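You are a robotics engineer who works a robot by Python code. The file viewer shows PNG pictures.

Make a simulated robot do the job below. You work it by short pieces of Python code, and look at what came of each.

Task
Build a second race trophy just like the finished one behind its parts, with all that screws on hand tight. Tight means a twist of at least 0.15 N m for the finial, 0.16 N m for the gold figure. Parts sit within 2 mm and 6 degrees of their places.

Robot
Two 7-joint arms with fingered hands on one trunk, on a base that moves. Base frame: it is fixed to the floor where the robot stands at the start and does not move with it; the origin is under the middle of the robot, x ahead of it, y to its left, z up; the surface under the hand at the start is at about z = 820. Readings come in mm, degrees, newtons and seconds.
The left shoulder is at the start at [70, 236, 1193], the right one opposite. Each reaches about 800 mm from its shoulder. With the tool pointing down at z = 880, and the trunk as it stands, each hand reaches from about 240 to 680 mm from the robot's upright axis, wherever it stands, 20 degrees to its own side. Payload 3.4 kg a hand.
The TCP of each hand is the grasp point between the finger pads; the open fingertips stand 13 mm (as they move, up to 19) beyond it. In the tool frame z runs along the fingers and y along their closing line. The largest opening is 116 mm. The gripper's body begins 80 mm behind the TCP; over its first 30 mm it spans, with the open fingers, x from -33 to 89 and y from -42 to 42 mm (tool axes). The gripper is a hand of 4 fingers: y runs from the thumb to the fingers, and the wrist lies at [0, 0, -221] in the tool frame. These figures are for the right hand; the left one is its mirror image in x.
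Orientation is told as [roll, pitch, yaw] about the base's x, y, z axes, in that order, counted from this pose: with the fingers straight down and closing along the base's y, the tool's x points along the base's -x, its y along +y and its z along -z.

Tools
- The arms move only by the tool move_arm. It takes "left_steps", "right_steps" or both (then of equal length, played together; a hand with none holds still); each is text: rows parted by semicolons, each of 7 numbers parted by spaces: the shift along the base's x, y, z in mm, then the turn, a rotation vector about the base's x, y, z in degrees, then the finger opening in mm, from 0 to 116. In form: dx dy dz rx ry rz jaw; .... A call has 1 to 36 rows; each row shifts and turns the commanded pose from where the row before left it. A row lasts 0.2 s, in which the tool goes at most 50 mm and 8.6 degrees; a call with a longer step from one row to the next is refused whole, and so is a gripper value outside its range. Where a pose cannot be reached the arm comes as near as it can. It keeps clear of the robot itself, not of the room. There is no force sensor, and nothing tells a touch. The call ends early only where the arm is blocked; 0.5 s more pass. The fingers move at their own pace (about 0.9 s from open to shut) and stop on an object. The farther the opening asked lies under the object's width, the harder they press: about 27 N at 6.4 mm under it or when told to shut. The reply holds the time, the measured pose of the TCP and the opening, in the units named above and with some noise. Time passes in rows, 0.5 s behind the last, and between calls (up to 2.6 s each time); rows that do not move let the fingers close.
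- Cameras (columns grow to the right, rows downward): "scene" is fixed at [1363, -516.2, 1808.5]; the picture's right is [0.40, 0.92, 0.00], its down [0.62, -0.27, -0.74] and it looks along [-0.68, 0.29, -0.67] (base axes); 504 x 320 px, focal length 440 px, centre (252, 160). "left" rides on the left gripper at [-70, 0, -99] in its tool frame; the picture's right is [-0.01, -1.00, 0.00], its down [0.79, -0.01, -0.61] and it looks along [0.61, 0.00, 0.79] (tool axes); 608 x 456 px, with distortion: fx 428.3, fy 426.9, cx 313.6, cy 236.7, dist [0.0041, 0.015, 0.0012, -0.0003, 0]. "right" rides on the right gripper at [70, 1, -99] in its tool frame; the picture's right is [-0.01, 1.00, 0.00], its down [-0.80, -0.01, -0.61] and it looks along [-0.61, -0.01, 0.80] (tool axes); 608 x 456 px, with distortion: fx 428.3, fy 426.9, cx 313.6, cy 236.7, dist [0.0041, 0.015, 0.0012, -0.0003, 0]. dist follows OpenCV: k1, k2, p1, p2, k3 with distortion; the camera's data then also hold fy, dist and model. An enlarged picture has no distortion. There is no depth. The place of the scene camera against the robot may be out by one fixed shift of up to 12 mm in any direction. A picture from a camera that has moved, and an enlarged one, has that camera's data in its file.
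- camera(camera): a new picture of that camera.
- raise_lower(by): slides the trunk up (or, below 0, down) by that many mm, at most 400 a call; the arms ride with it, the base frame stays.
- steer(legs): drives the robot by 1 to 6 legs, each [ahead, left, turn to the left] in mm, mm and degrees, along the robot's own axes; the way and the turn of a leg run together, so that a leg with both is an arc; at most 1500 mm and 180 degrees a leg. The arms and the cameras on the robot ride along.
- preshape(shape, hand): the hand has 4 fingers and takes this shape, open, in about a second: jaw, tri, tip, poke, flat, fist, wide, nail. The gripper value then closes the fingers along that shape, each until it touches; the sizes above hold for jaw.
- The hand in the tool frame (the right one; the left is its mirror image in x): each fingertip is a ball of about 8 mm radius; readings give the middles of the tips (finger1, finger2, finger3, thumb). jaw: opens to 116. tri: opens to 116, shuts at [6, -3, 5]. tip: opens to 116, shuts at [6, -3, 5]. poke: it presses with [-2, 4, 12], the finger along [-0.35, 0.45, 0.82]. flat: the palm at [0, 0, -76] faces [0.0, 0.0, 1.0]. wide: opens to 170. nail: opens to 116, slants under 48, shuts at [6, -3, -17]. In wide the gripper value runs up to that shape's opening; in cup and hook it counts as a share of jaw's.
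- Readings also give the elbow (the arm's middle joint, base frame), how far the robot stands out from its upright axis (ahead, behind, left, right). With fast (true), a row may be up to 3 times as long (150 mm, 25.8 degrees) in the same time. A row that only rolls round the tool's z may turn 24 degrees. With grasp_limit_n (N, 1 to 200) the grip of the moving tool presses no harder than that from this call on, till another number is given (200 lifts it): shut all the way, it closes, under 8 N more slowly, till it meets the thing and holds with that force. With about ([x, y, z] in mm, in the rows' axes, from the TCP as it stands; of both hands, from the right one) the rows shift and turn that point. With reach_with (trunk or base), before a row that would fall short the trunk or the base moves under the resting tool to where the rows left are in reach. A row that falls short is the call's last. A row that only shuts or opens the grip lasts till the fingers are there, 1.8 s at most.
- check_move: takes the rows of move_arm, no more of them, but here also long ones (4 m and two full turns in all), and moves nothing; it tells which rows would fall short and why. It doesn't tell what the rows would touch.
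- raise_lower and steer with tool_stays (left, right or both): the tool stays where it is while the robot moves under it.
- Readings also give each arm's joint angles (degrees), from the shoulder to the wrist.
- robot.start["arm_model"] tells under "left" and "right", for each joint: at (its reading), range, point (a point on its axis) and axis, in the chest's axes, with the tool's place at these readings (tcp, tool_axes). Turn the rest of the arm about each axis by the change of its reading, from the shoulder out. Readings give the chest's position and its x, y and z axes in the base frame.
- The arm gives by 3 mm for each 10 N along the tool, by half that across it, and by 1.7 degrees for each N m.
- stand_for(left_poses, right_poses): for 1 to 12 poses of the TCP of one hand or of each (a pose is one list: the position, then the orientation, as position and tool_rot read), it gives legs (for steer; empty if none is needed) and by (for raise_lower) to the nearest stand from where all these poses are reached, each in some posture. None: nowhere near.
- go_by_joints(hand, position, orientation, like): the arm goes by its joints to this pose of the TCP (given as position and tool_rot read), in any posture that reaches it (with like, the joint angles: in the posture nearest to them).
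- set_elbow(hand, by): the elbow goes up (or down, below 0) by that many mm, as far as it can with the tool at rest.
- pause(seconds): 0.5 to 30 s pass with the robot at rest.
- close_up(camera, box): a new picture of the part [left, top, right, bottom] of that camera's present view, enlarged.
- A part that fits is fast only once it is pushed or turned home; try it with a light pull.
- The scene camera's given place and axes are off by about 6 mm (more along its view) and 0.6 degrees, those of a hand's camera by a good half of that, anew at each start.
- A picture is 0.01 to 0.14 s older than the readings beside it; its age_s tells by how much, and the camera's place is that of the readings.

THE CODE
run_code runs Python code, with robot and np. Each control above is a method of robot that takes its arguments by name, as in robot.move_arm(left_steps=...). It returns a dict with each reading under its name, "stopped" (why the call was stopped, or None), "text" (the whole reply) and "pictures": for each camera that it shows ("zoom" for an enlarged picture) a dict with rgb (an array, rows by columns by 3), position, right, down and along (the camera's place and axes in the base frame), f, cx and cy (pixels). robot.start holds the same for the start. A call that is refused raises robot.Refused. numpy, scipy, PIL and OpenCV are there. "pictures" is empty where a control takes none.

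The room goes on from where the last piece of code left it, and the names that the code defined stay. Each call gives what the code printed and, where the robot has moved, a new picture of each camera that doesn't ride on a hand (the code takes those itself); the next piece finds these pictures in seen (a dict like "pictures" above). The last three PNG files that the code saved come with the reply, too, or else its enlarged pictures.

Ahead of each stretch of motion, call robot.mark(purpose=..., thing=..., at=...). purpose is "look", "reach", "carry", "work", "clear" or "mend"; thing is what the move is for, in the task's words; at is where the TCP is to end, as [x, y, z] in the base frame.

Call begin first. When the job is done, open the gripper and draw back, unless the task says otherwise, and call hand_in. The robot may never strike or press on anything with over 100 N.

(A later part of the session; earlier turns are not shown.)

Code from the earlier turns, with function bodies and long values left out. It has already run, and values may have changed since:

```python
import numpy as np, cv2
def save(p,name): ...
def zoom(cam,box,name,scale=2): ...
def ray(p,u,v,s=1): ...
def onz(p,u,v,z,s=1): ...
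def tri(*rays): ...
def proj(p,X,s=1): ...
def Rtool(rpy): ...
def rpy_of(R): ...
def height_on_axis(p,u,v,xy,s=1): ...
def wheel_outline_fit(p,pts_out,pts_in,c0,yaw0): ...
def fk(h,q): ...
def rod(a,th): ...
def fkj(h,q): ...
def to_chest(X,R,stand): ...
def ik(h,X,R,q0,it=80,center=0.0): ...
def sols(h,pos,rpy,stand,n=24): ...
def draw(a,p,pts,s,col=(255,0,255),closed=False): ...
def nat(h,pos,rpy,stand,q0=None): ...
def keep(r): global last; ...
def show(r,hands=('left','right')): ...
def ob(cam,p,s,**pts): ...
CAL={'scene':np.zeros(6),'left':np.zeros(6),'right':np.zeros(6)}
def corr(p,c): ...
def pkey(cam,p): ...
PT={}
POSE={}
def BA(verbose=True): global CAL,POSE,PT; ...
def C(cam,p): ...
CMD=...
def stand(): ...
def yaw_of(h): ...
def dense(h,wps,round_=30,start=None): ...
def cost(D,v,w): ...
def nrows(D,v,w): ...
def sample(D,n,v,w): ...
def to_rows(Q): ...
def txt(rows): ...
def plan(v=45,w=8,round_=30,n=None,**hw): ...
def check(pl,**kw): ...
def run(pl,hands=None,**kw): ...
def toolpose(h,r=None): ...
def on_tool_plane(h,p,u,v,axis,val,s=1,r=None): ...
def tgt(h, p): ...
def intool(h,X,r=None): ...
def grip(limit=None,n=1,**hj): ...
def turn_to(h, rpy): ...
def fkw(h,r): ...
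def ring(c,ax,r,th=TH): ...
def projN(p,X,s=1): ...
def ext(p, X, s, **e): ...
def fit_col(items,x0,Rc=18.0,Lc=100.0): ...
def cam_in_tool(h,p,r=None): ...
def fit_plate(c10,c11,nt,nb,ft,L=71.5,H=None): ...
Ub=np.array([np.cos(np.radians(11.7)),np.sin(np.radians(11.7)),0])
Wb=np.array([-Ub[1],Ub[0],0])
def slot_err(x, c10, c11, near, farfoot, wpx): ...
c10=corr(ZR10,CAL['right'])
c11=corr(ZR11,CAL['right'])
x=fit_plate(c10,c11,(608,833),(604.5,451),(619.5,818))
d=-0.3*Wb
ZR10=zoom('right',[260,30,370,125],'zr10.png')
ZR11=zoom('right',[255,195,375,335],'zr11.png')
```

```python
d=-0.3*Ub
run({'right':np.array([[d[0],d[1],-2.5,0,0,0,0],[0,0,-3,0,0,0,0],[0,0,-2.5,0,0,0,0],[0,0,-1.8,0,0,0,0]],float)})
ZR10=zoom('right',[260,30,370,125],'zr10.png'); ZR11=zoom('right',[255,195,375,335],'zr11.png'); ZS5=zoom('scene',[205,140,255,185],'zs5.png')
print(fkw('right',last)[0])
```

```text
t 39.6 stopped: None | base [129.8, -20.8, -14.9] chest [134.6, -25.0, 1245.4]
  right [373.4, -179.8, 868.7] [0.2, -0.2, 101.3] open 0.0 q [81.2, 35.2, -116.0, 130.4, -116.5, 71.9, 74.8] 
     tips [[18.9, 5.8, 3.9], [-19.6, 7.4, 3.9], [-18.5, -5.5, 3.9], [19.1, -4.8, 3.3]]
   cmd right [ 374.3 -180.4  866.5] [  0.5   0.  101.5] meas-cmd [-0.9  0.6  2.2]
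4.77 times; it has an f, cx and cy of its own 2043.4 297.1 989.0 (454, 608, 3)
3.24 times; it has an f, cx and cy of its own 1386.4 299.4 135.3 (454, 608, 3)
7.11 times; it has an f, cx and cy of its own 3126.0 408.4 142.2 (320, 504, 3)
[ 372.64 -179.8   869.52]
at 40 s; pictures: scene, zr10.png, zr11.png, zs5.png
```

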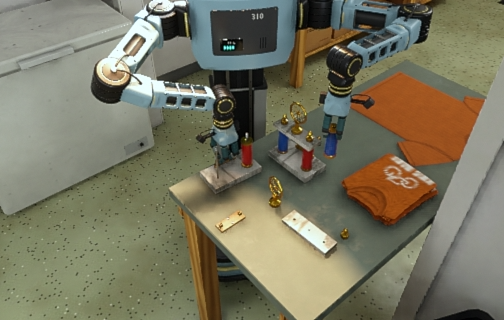

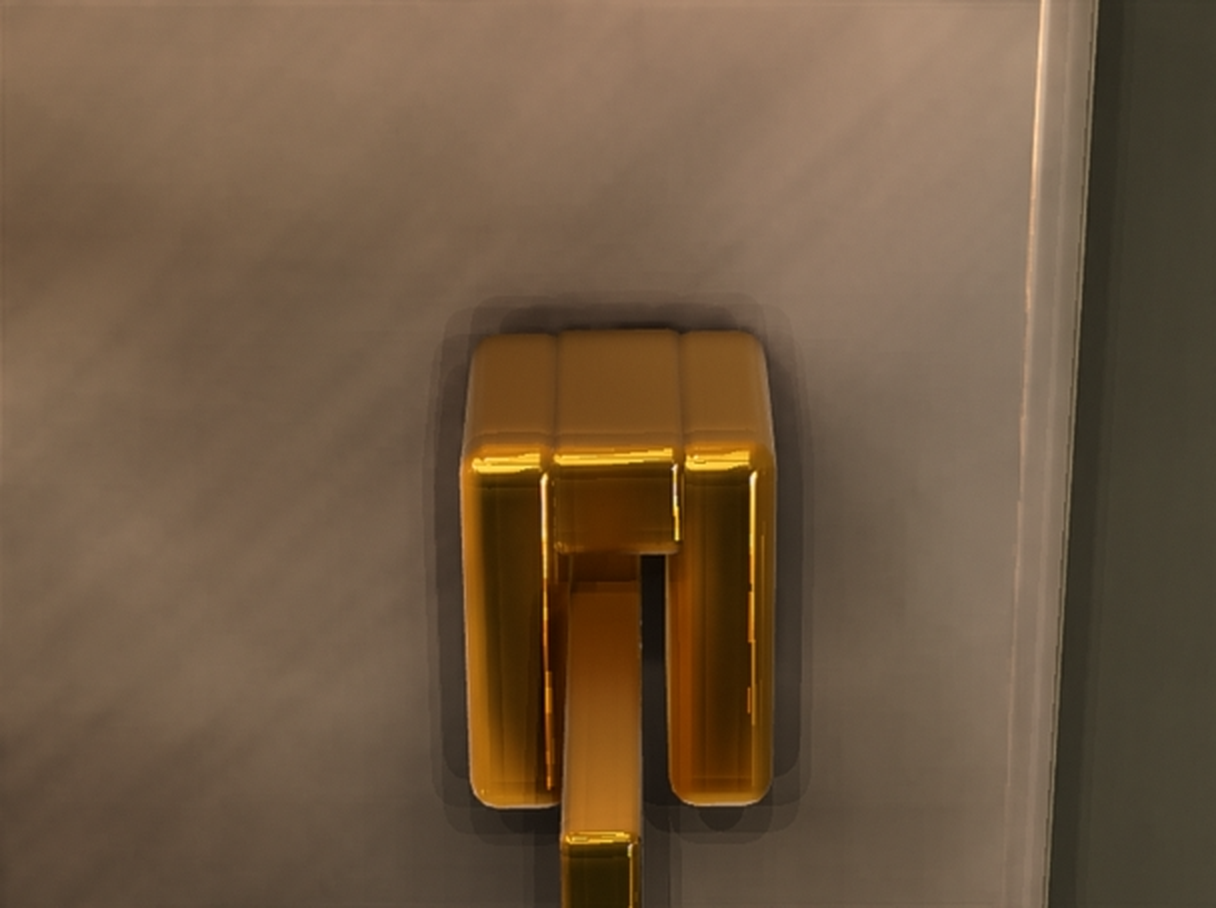

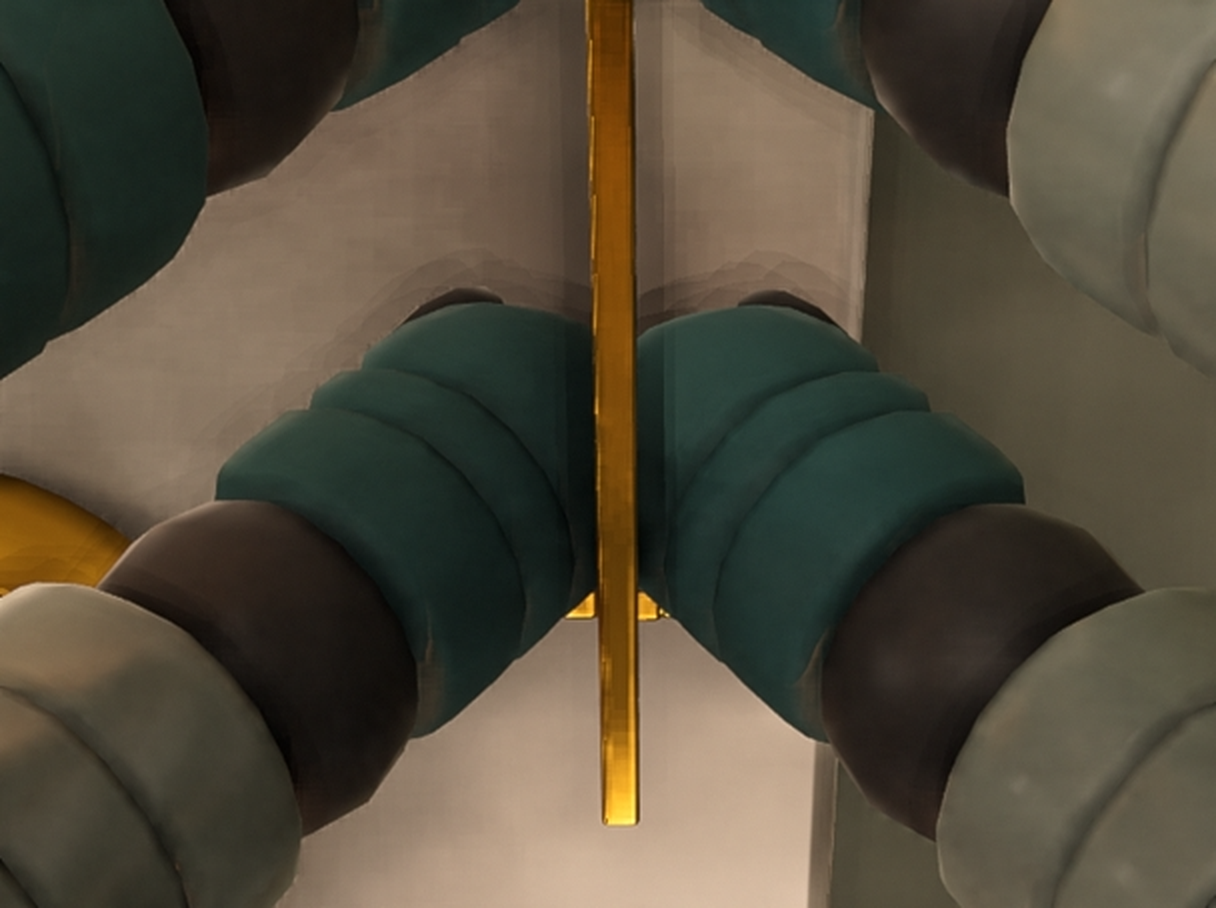

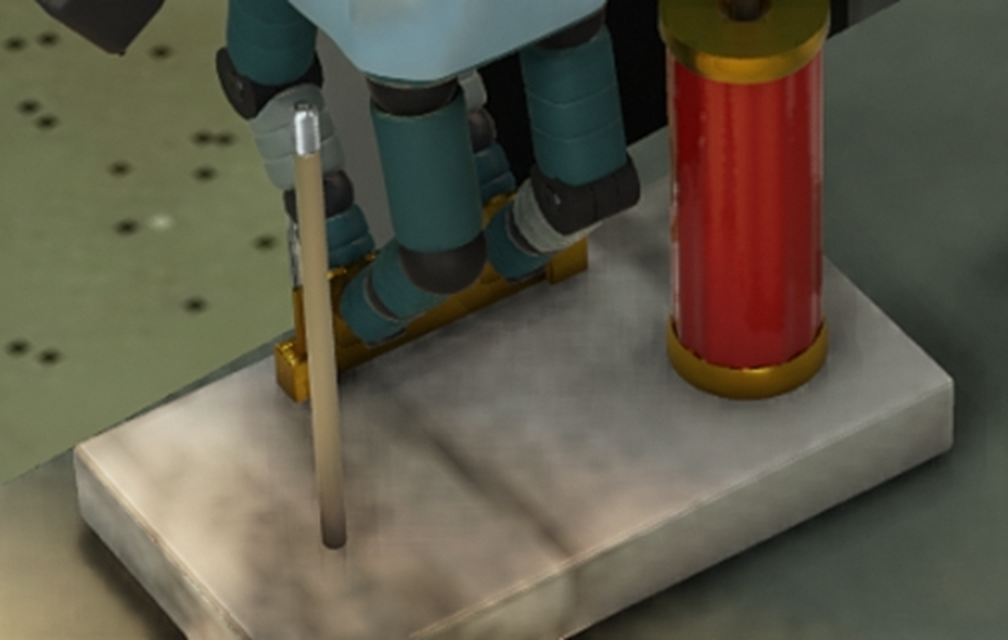

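```python
robot.mark(purpose='clear',thing='name plate',at=[480,-410,1060])
grip(right=16)
pR=CMD['right']['p']; pL=CMD['left']['p']
pl=plan(v=45,right=[(pR+[0,0,165],0,16),([480,-410,1060],3,50)],left=[([575,30,1072],2,0),([530,-80,1085],6,0),([430.3,-225,1074],10,0)],round_=[40,60])
r=check(pl); print(np.c_[np.cumsum(pl['right'][:,:3],0)+pR,np.cumsum(pl['left'][:,:3],0)+pL].round(0))
```

```text
t 41.0 stopped: None | base [129.8, -20.8, -14.9] chest [135.9, -24.6, 1243.9]
  right [374.8, -181.5, 866.0] [0.2, -0.2, 101.3] open 16.8 q [81.0, 35.1, -116.2, 130.3, -116.9, 71.9, 75.0] 
     tips [[19.0, 17.3, 4.8], [-19.3, 15.9, 4.2], [-19.2, -16.0, 5.0], [19.2, -16.1, 5.4]]
   cmd right [ 374.3 -180.4  866.5] [  0.5   0.  101.5] meas-cmd [ 0.5 -1.1 -0.5]
{'right': 11, 'left': 11} every row is in reach
left fingertips at the last pose, as now bent (base frame): [[428.0, -202.0, 1070.0], [409.0, -235.0, 1069.0], [430.0, -247.0, 1069.0], [449.0, -214.0, 1069.0]]
right fingertips at the last pose, as now bent (base frame): [[468.0, -432.0, 1055.0], [460.0, -395.0, 1056.0], [491.0, -387.0, 1055.0], [500.0, -424.0, 1055.0]]
[[ 374. -180.  888.  577.   56. 1051.]
 [ 374. -180.  930.  572.   26. 1069.]
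 [ 374. -180.  972.  560.   -7. 1076.]
 [ 376. -184. 1014.  546.  -40. 1080.]
 [ 390. -215. 1036.  530.  -72. 1082.]
 [ 408. -253. 1041.  513. -104. 1083.]
 [ 426. -292. 1045.  493. -134. 1081.]
 [ 443. -330. 1050.  473. -163. 1079.]
 [ 461. -368. 1055.  453. -193. 1076.]
 [ 474. -397. 1058.  437. -215. 1075.]
 [ 480. -410. 1060.  430. -225. 1074.]]
at 41 s; pictures: scene
```

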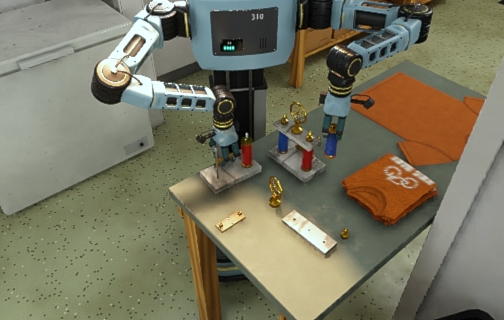

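```python
robot.mark(purpose='carry',thing='blue column',at=[430,-225,1074])
run(pl)
R7=robot.camera(camera='right')['pictures']['right']; save(R7,'r7.png')
ZL8=zoom('left',[215,0,415,150],'zl8.png'); ZL9=zoom('left',[225,190,405,330],'zl9.png')
```

```text
t 44.8 stopped: None | base [129.8, -20.8, -14.9] chest [133.4, -27.8, 1237.9]
  right [479.5, -410.0, 1059.7] [0.2, -0.1, 104.3] open 49.1 q [102.0, 66.9, -95.8, 112.6, -83.7, 93.1, 16.3] 
     tips [[18.6, 32.4, 4.3], [-19.3, 31.5, 5.1], [-18.5, -31.4, 4.9], [19.1, -32.8, 4.1]]
  left [427.2, -225.1, 1073.1] [0.0, -0.2, 60.2] open 12.2 q [102.0, -3.6, -89.9, 91.7, -78.2, 89.1, 80.4] 
     tips [[-19.4, 11.8, 3.9], [18.6, 11.7, 4.4], [18.4, -11.7, 1.9], [-19.2, -11.7, 4.5]]
   cmd right [ 480. -410. 1060.] [  0.5   0.  104.5] meas-cmd [-0.5  0.  -0.3]
   cmd left [ 430.3 -225.  1074. ] [ 0.  0. 60.] meas-cmd [-3.1 -0.1 -0.9]
3.02 times; it has an f, cx and cy of its own 1294.7 299.7 717.3 (454, 608, 3)
3.24 times; it has an f, cx and cy of its own 1386.4 299.3 151.7 (454, 608, 3)
at 45 s; pictures: scene, r7.png, zl8.png, zl9.png
```

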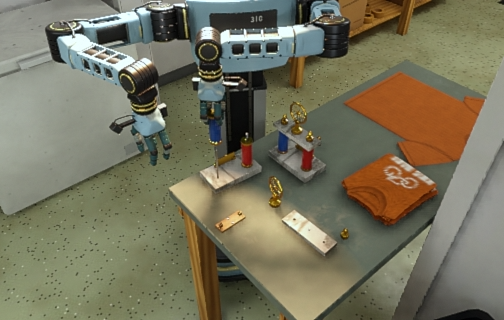

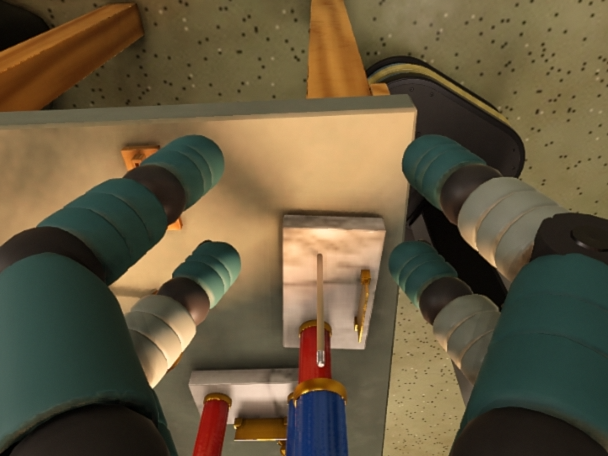

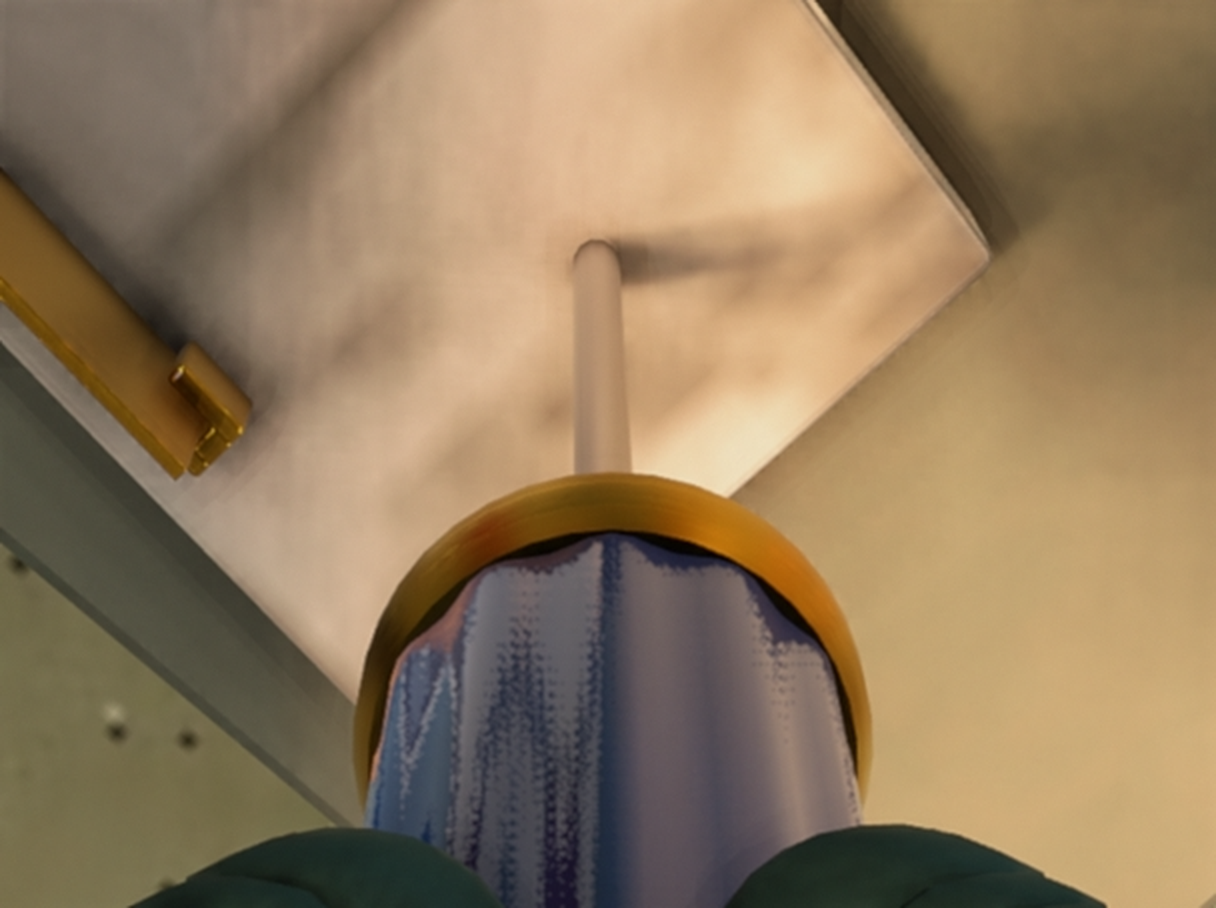

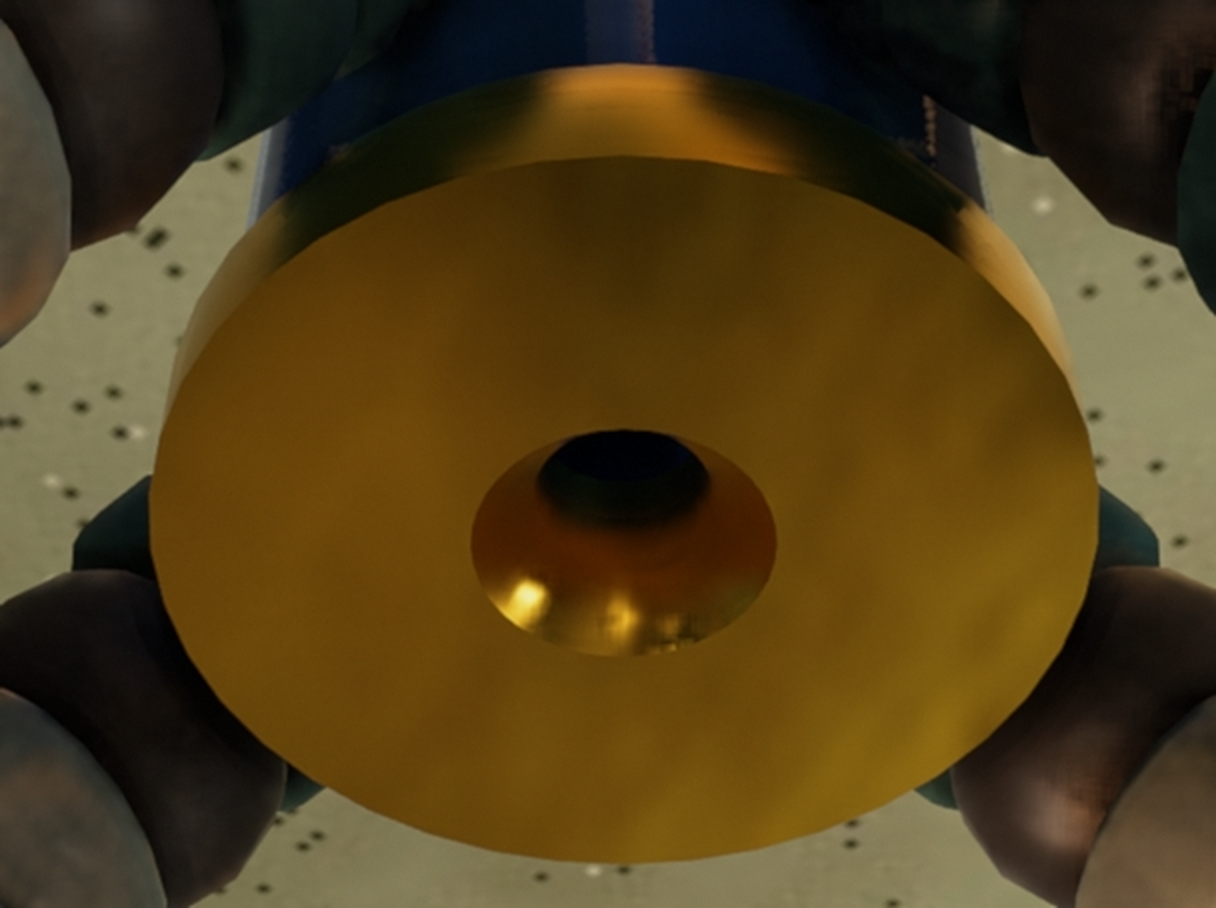

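```python
ZL8=zoom('left',[215,0,415,150],'zl8.png')
ZR12=zoom('right',[265,205,405,425],'zr12.png')
ZS5=zoom('scene',[196,120,246,180],'zs5.png')
print(ZL8['position'],ZL9['position'])
```

```text
3.02 times; it has an f, cx and cy of its own 1294.7 299.7 717.3 (454, 608, 3)
2.06 times; it has an f, cx and cy of its own 883.8 259.7 65.6 (454, 608, 3)
5.33 times; it has an f, cx and cy of its own 2344.5 417.3 213.3 (320, 504, 3)
[ 462.4 -163.6 1171.3] [ 462.4 -163.6 1171.3]
at 45 s; pictures: zl8.png, zr12.png, zs5.png
```

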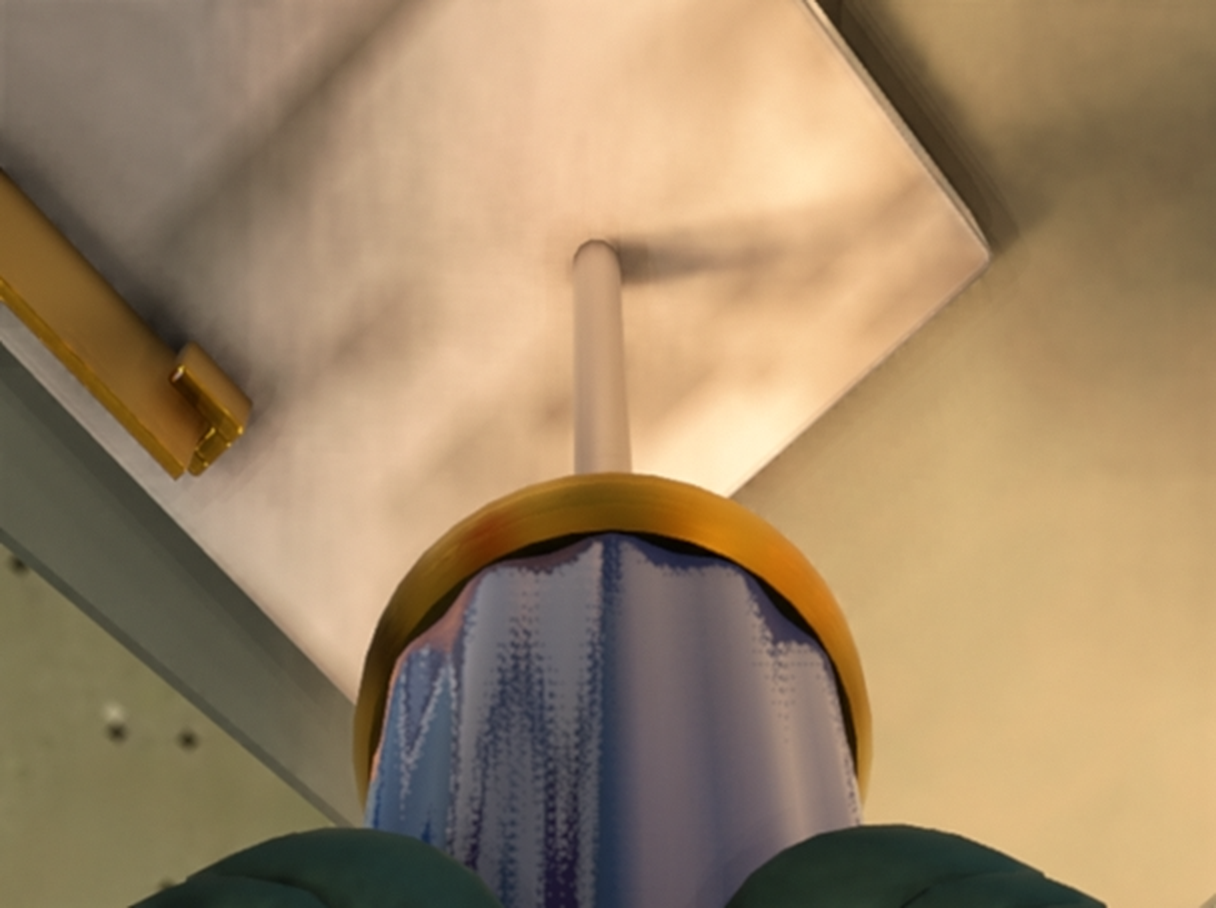

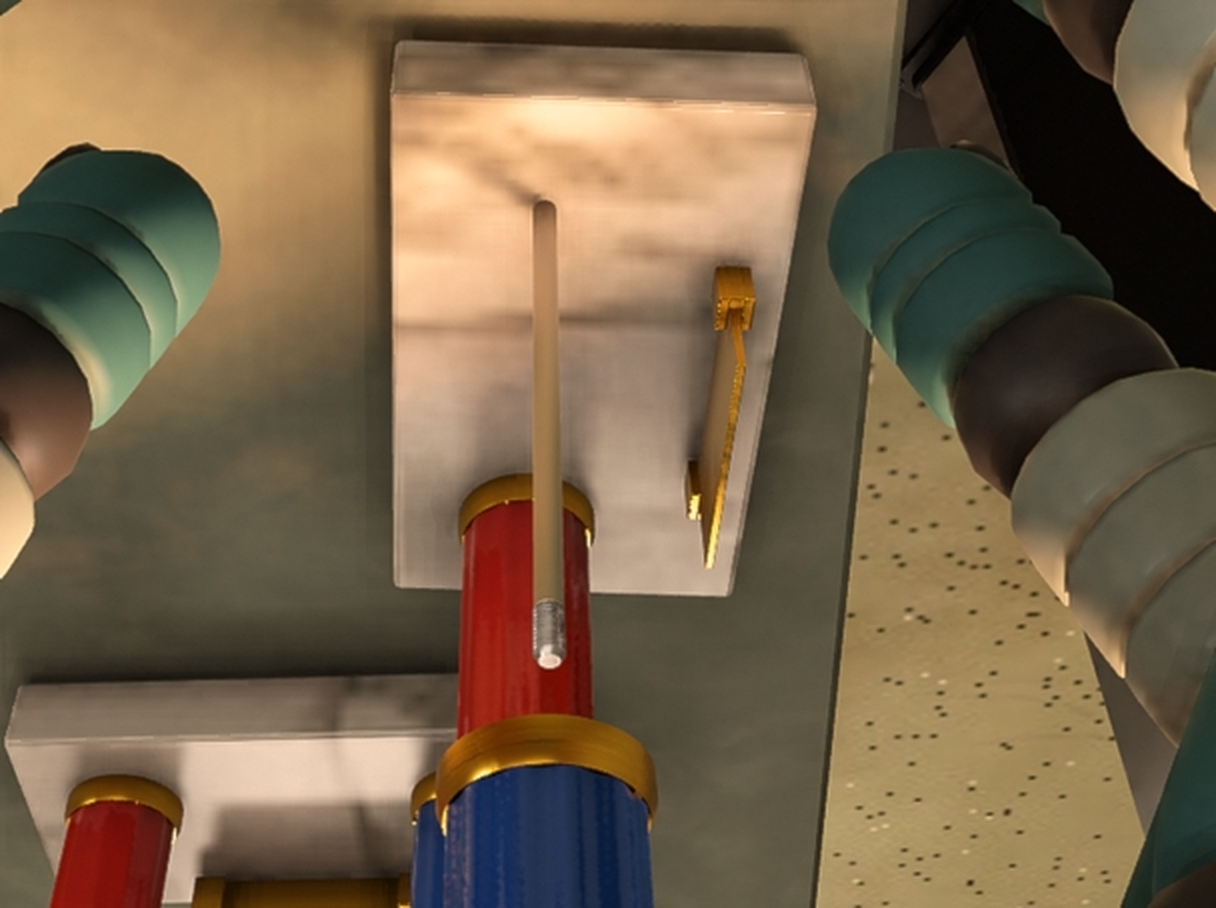

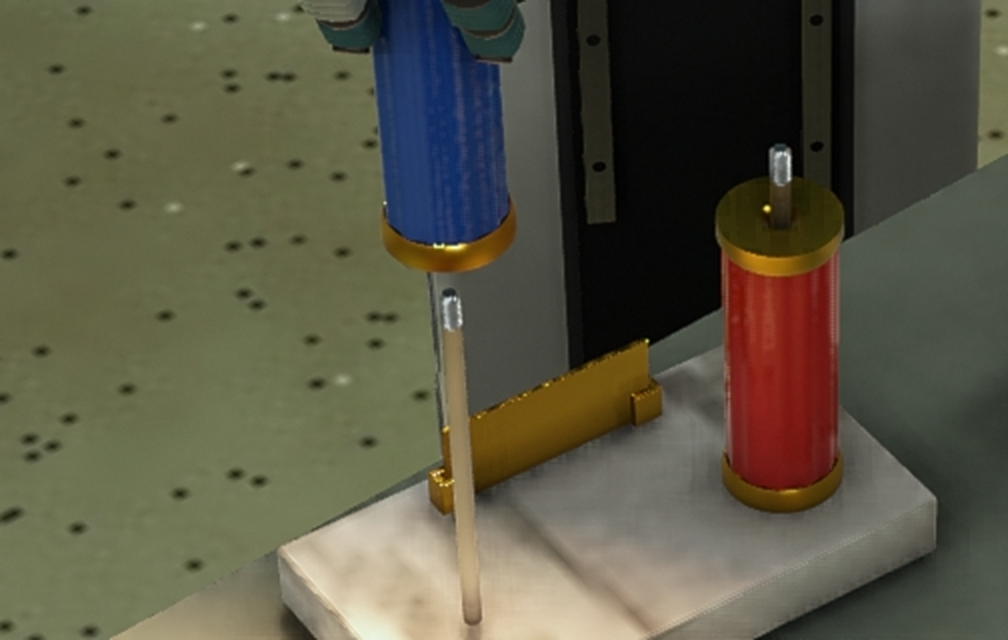

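```python
ob('left',ZL8,2,rRb=(596.5,262),bBR=(990,260),plR=(181,476))
ob('right',ZR12,2,rRt=(550,658),rRb=(544.5,209),bBR=(390,94),bFR=(817,105),bBL=(394,588),bFL=(730,597),plR=(741,368),plL=(709,568),mbFB=(5,746))
ob('scene',ZS5,2,rRt=(450,293),rRb=(473,619),rLt=(780.5,148),plL=(647,340),bBL=(937,497),bFR=(278,548))
BA(False); print({n:PT[n].round(1).tolist() for n in ('rLt','rRt','rRb','plR','plL','cL','bBR')})
it=[(C('left',ZL8),2,'bot',1,dict(l=353,r=873,t=472)),(C('scene',ZS5),2,'bot',0.7,dict(l=382.5,r=517,b=272)),(C('right',ZR12),2,'bot',1,dict(l=435,r=658,t=713)),(C('left',ZL9),2,'top',1,dict(l=150,r=1099,t=156,b=863))]
x=fit_col(it,[430,-225,990,0,0],Rc=18.2); print(POSE[pkey('left',ZL8)],fkw('left',last)[0])
```

```text
scene [ 1.89  7.31  0.19 -0.03  0.02  0.05] +- [2.42 3.01 2.5  0.11 0.1  0.07]
left [-0.48 -2.34 -2.85  0.27  0.03  0.68] +- [0.79 1.58 2.01 0.1  0.11 0.09]
right [-0.5  -1.42 -4.73 -0.02 -0.19 -0.18] +- [0.61 1.5  1.95 0.07 0.09 0.09]
{'rLt': [408.1, -117.4, 968.8], 'rRt': [430.2, -225.1, 968.8], 'rRb': [430.2, -225.1, 843.7], 'plR': [382.0, -215.1, 875.0], 'plL': [367.0, -144.4, 873.4], 'cL': [367.5, -147.5, 855.5], 'bBR': [471.0, -248.2, 843.4]}
bottom [ 431.03 -223.86  991.58] lean mm/100 [-0.98 -0.14] res [ 0.12 -0.12 -0.03 -0.28  0.07  0.08  0.12 -0.14  0.21  0.19 -0.18  0.05 -0.14]
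[ 0.74 -0.14 -0.25  0.02  0.05  0.01] [ 425.84 -223.52 1073.55]
at 45 s; pictures: none, as the robot has not moved
```

```python
rows=np.array([[0,-0.5,-8,-0.05,0.35,0,0],[0,-0.3,-9,0,0.2,0,0],[0,0,-7,0,0,0,0],[0,0,-8,0,0,0,0],[0,0,-14,0,0,0,0],[0,0,-20,0,0,0,0],[0,0,-20,0,0,0,0],[0,0,-15,0,0,0,0],[0,0,-8,0,0,0,0]],float)
robot.mark(purpose='carry',thing='blue column',at=[430,-225,926])
run({'left':rows})
ZL8=robot.close_up(camera='left',box=[215,0,415,150])['pictures']['zoom']; ZL9=zoom('left',[225,190,405,330],'zl9.png')
ZR12=zoom('right',[265,205,405,425],'zr12.png')
ZS5=zoom('scene',[196,120,246,180],'zs5.png')
```

```text
t 47.2 stopped: None | base [129.8, -20.8, -14.9] chest [133.3, -27.9, 1237.9]
  left [428.3, -225.2, 964.4] [0.6, 0.4, 60.2] open 12.2 q [92.5, -4.8, -100.8, 91.5, -87.3, 78.5, 80.9] 
     tips [[-19.4, 11.8, 3.9], [18.6, 11.7, 4.4], [18.4, -11.7, 1.9], [-19.2, -11.7, 4.5]]
   cmd left [ 430.3 -225.8  965. ] [ 0.5  0.3 60. ] meas-cmd [-2.   0.6 -0.6]
3.24 times; it has an f, cx and cy of its own 1386.4 299.3 151.7 (454, 608, 3)
2.06 times; it has an f, cx and cy of its own 883.8 259.7 65.6 (454, 608, 3)
5.33 times; it has an f, cx and cy of its own 2344.5 417.3 213.3 (320, 504, 3)
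at 47 s; pictures: scene, zl9.png, zr12.png, zs5.png
```

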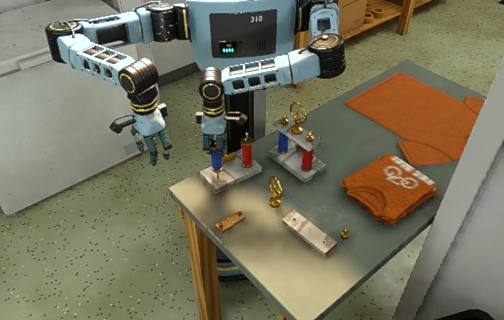

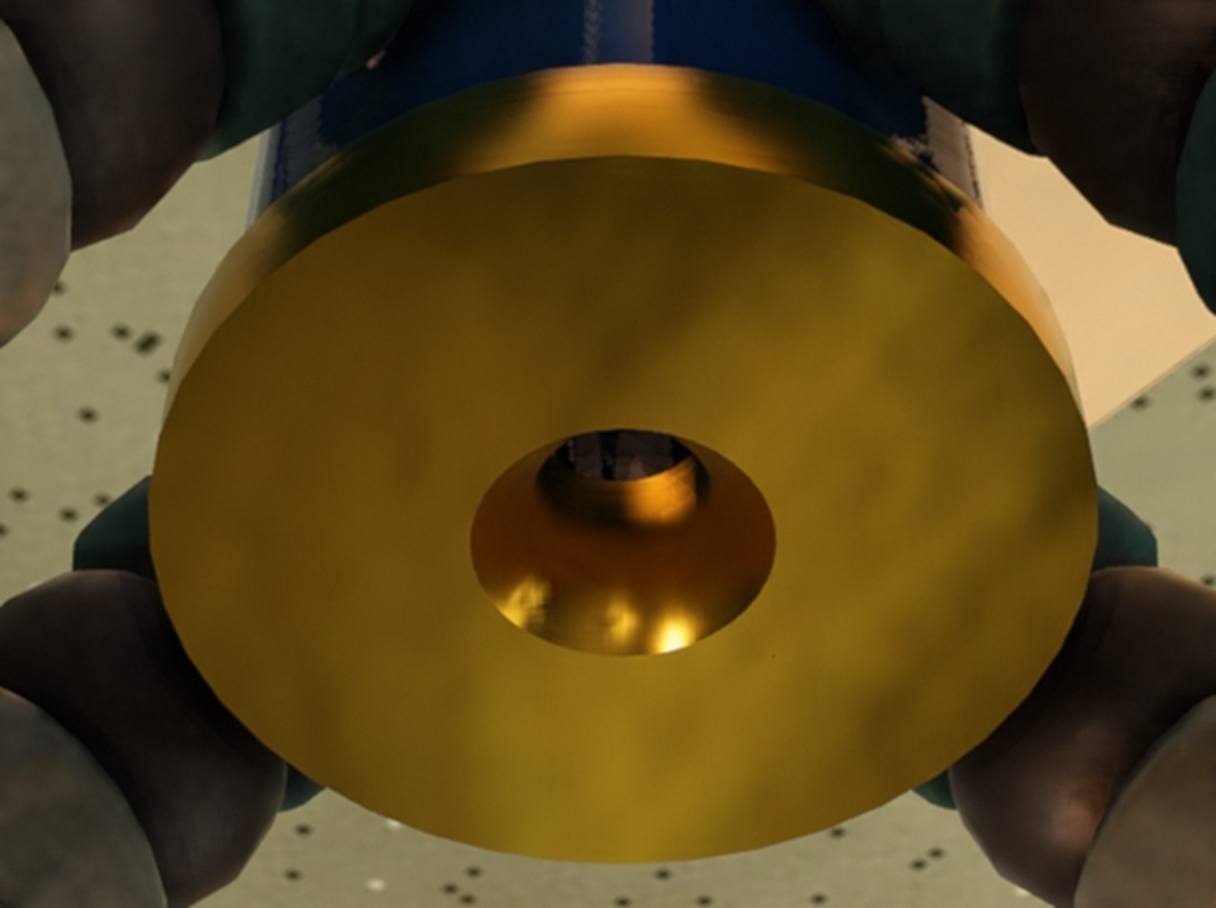

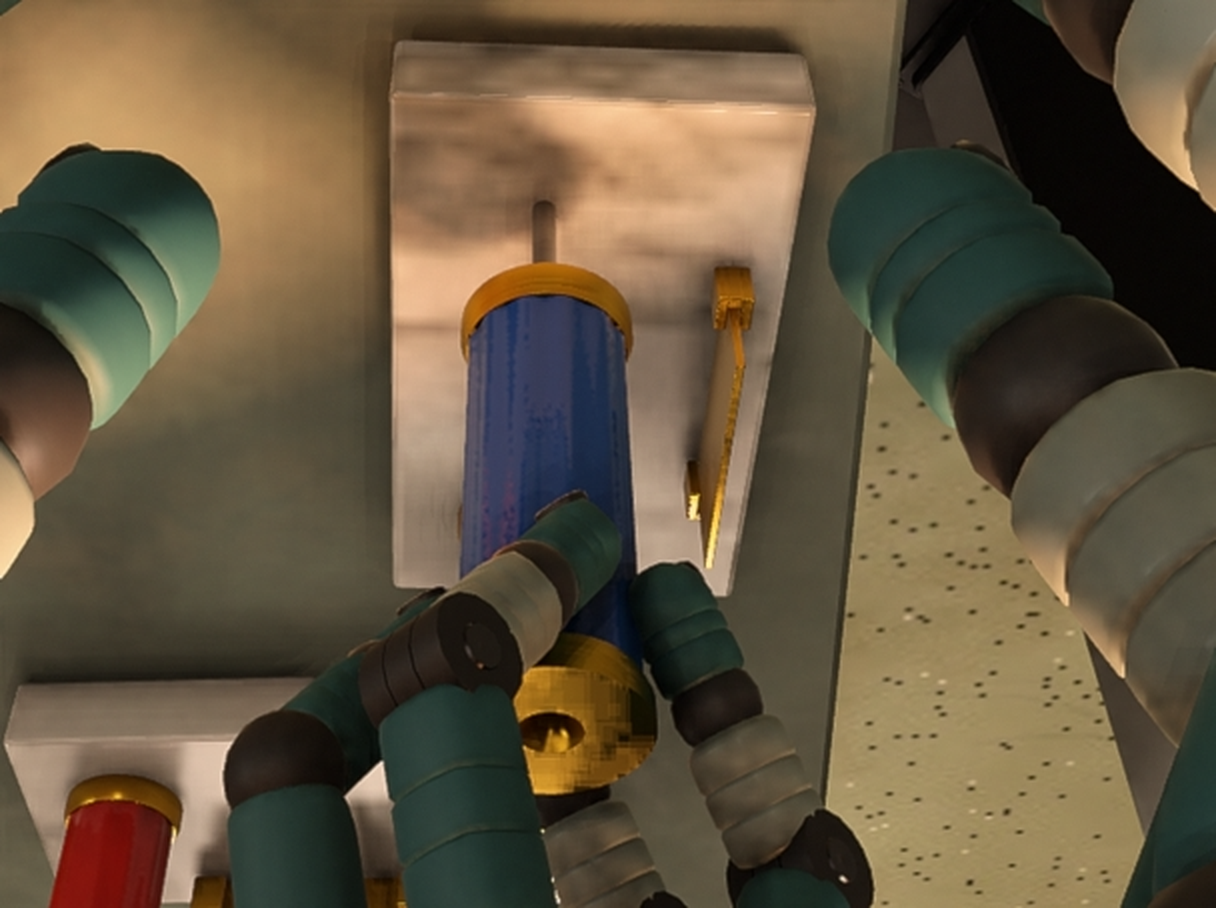

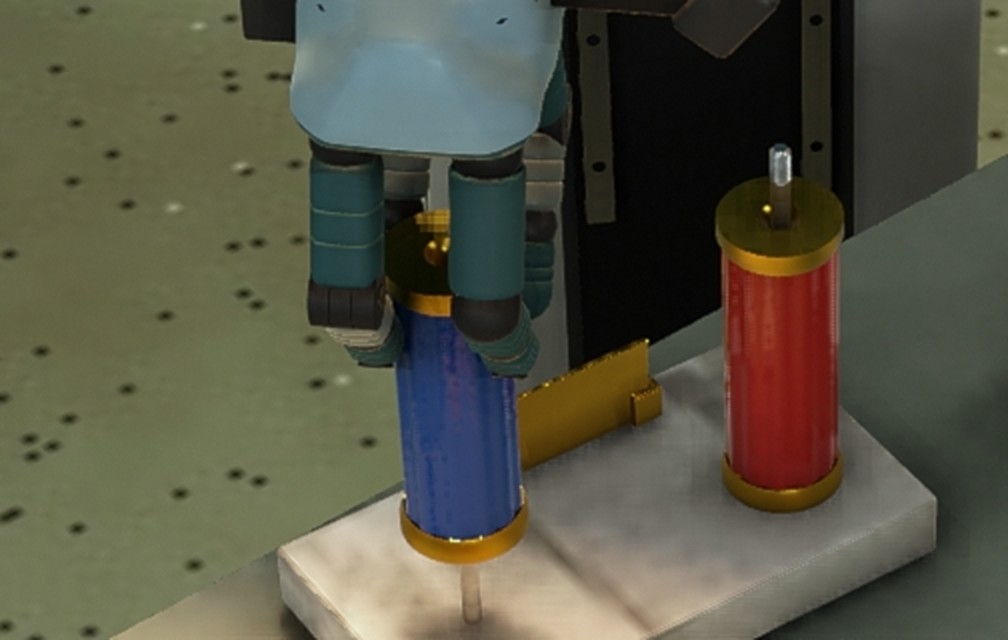

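```python
run({'left':np.array([[0,0,-z,0,0,0,0] for z in (5,7,8,9,6,3,1.7)],float)})
ZL9=zoom('left',[225,190,405,330],'zl9.png')
ZS5=zoom('scene',[196,130,246,190],'zs5.png')
```

```text
t 49.3 stopped: None | base [129.8, -20.8, -14.9] chest [133.1, -27.9, 1237.9]
  left [430.5, -224.1, 924.5] [0.6, 0.4, 60.2] open 12.2 q [88.8, -5.7, -104.9, 89.5, -90.7, 74.9, 80.6] 
     tips [[-19.0, 10.9, 3.3], [18.6, 11.7, 4.4], [18.4, -11.7, 1.9], [-19.2, -11.7, 4.5]]
   cmd left [ 430.3 -225.8  925.3] [ 0.5  0.3 60. ] meas-cmd [ 0.2  1.7 -0.8]
3.24 times; it has an f, cx and cy of its own 1386.4 299.3 151.7 (454, 608, 3)
5.33 times; it has an f, cx and cy of its own 2344.5 417.3 160.0 (320, 504, 3)
at 49 s; pictures: scene, zl9.png, zs5.png
```

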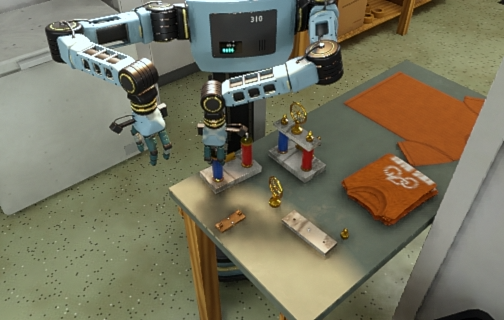

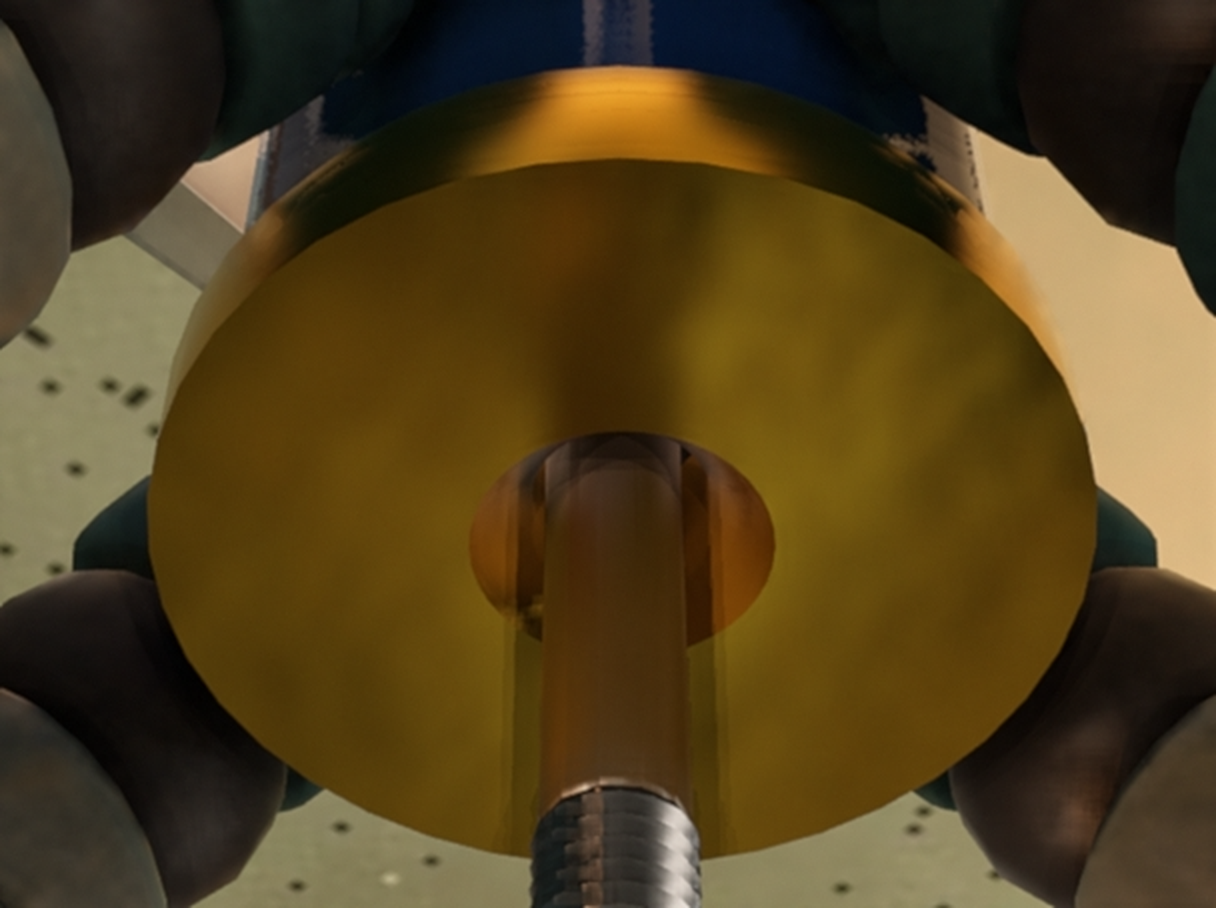

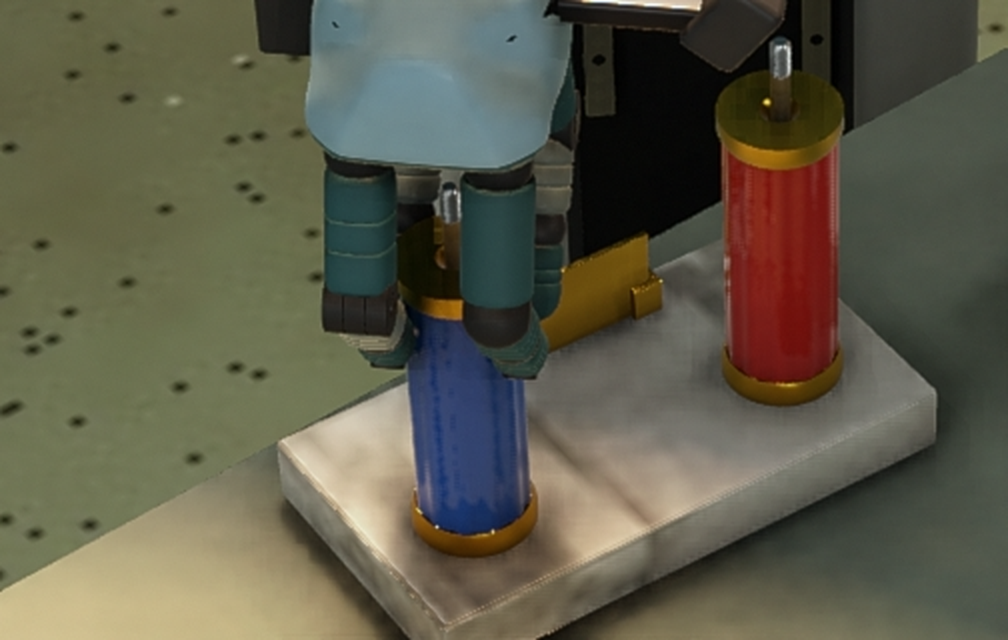

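```python
tc=np.mean([PT[n] for n in('tp1','tp2','tp3','tp4')],0); d=PT['h2']-PT['h1']; ty=np.degrees(np.arctan2(d[1],d[0])); print(tc,(PT['h1']+PT['h2'])/2,ty,np.linalg.norm(d))
robot.mark(purpose='clear',thing='blue column',at=[430,-225,1000])
grip(left=44)
pL=CMD['left']['p']; tL=turn_to('left',[0,0,ty])
pl=plan(v=45,left=[(pL+[0,0,90],0,44),([620,-120,1005],tL*0.7,70),([tc[0],tc[1],925],tL,78),([tc[0],tc[1],866],tL,78)],round_=[35,60,30])
r=check(pl); print((np.cumsum(pl['left'][:,:3],0)+pL).round(0))
if 'fall short' not in r['text']:
    robot.mark(purpose='reach',thing='top plate',at=[717,-61,834])
    run(pl)
    L7=robot.camera(camera='left')['pictures']['left']; save(L7,'l7.png')
    ZL10=zoom('left',[130,0,500,340],'zl10.png')
    ZS6=zoom('scene',[270,195,360,265],'zs6.png')
```

```text
[717.64 -61.8  833.09] [717.29 -61.39 833.04] 19.228668591045114 110.00656374218504
t 50.7 stopped: None | base [129.8, -20.8, -14.9] chest [133.4, -27.9, 1237.9]
  left [430.0, -223.8, 924.0] [0.6, 0.4, 60.2] open 44.2 q [88.8, -5.7, -104.9, 89.7, -90.7, 74.8, 80.7] 
     tips [[-19.4, 31.3, 3.7], [19.4, 30.6, 5.5], [19.1, -30.2, 3.2], [-17.8, -30.4, 4.5]]
   cmd left [ 430.3 -225.8  925.3] [ 0.5  0.3 60. ] meas-cmd [-0.3  2.  -1.3]
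{'left': 13} every row is in reach
left fingertips at the last pose, as now bent (base frame): [[724.0, -26.0, 862.0], [689.0, -39.0, 861.0], [709.0, -96.0, 861.0], [743.0, -84.0, 860.0]]
[[ 430. -226.  946.]
 [ 431. -226.  988.]
 [ 455. -212. 1014.]
 [ 491. -192. 1012.]
 [ 528. -171. 1010.]
 [ 564. -151. 1008.]
 [ 600. -131. 1003.]
 [ 634. -111.  989.]
 [ 665.  -93.  968.]
 [ 694.  -76.  944.]
 [ 716.  -63.  912.]
 [ 718.  -62.  881.]
 [ 718.  -62.  866.]]
t 54.1 stopped: None | base [129.8, -20.8, -14.9] chest [134.5, -26.6, 1239.1]
  left [716.3, -61.8, 863.4] [0.0, 0.0, 19.3] open 77.4 q [79.2, 15.9, -102.0, 55.6, -90.3, 71.7, -14.7] 
     tips [[-18.9, 45.7, 5.1], [18.9, 46.2, 5.3], [18.9, -46.0, 5.0], [-17.9, -47.8, 5.2]]
   cmd left [717.6 -61.8 866. ] [ 0.   0.  19.2] meas-cmd [-1.3  0.  -2.6]
1.33 times; it has an f, cx and cy of its own 571.0 301.9 316.3 (454, 608, 3)
4.57 times; it has an f, cx and cy of its own 2009.6 -36.0 -160.0 (320, 504, 3)
at 54 s; pictures: scene, l7.png, zl10.png, zs6.png
```

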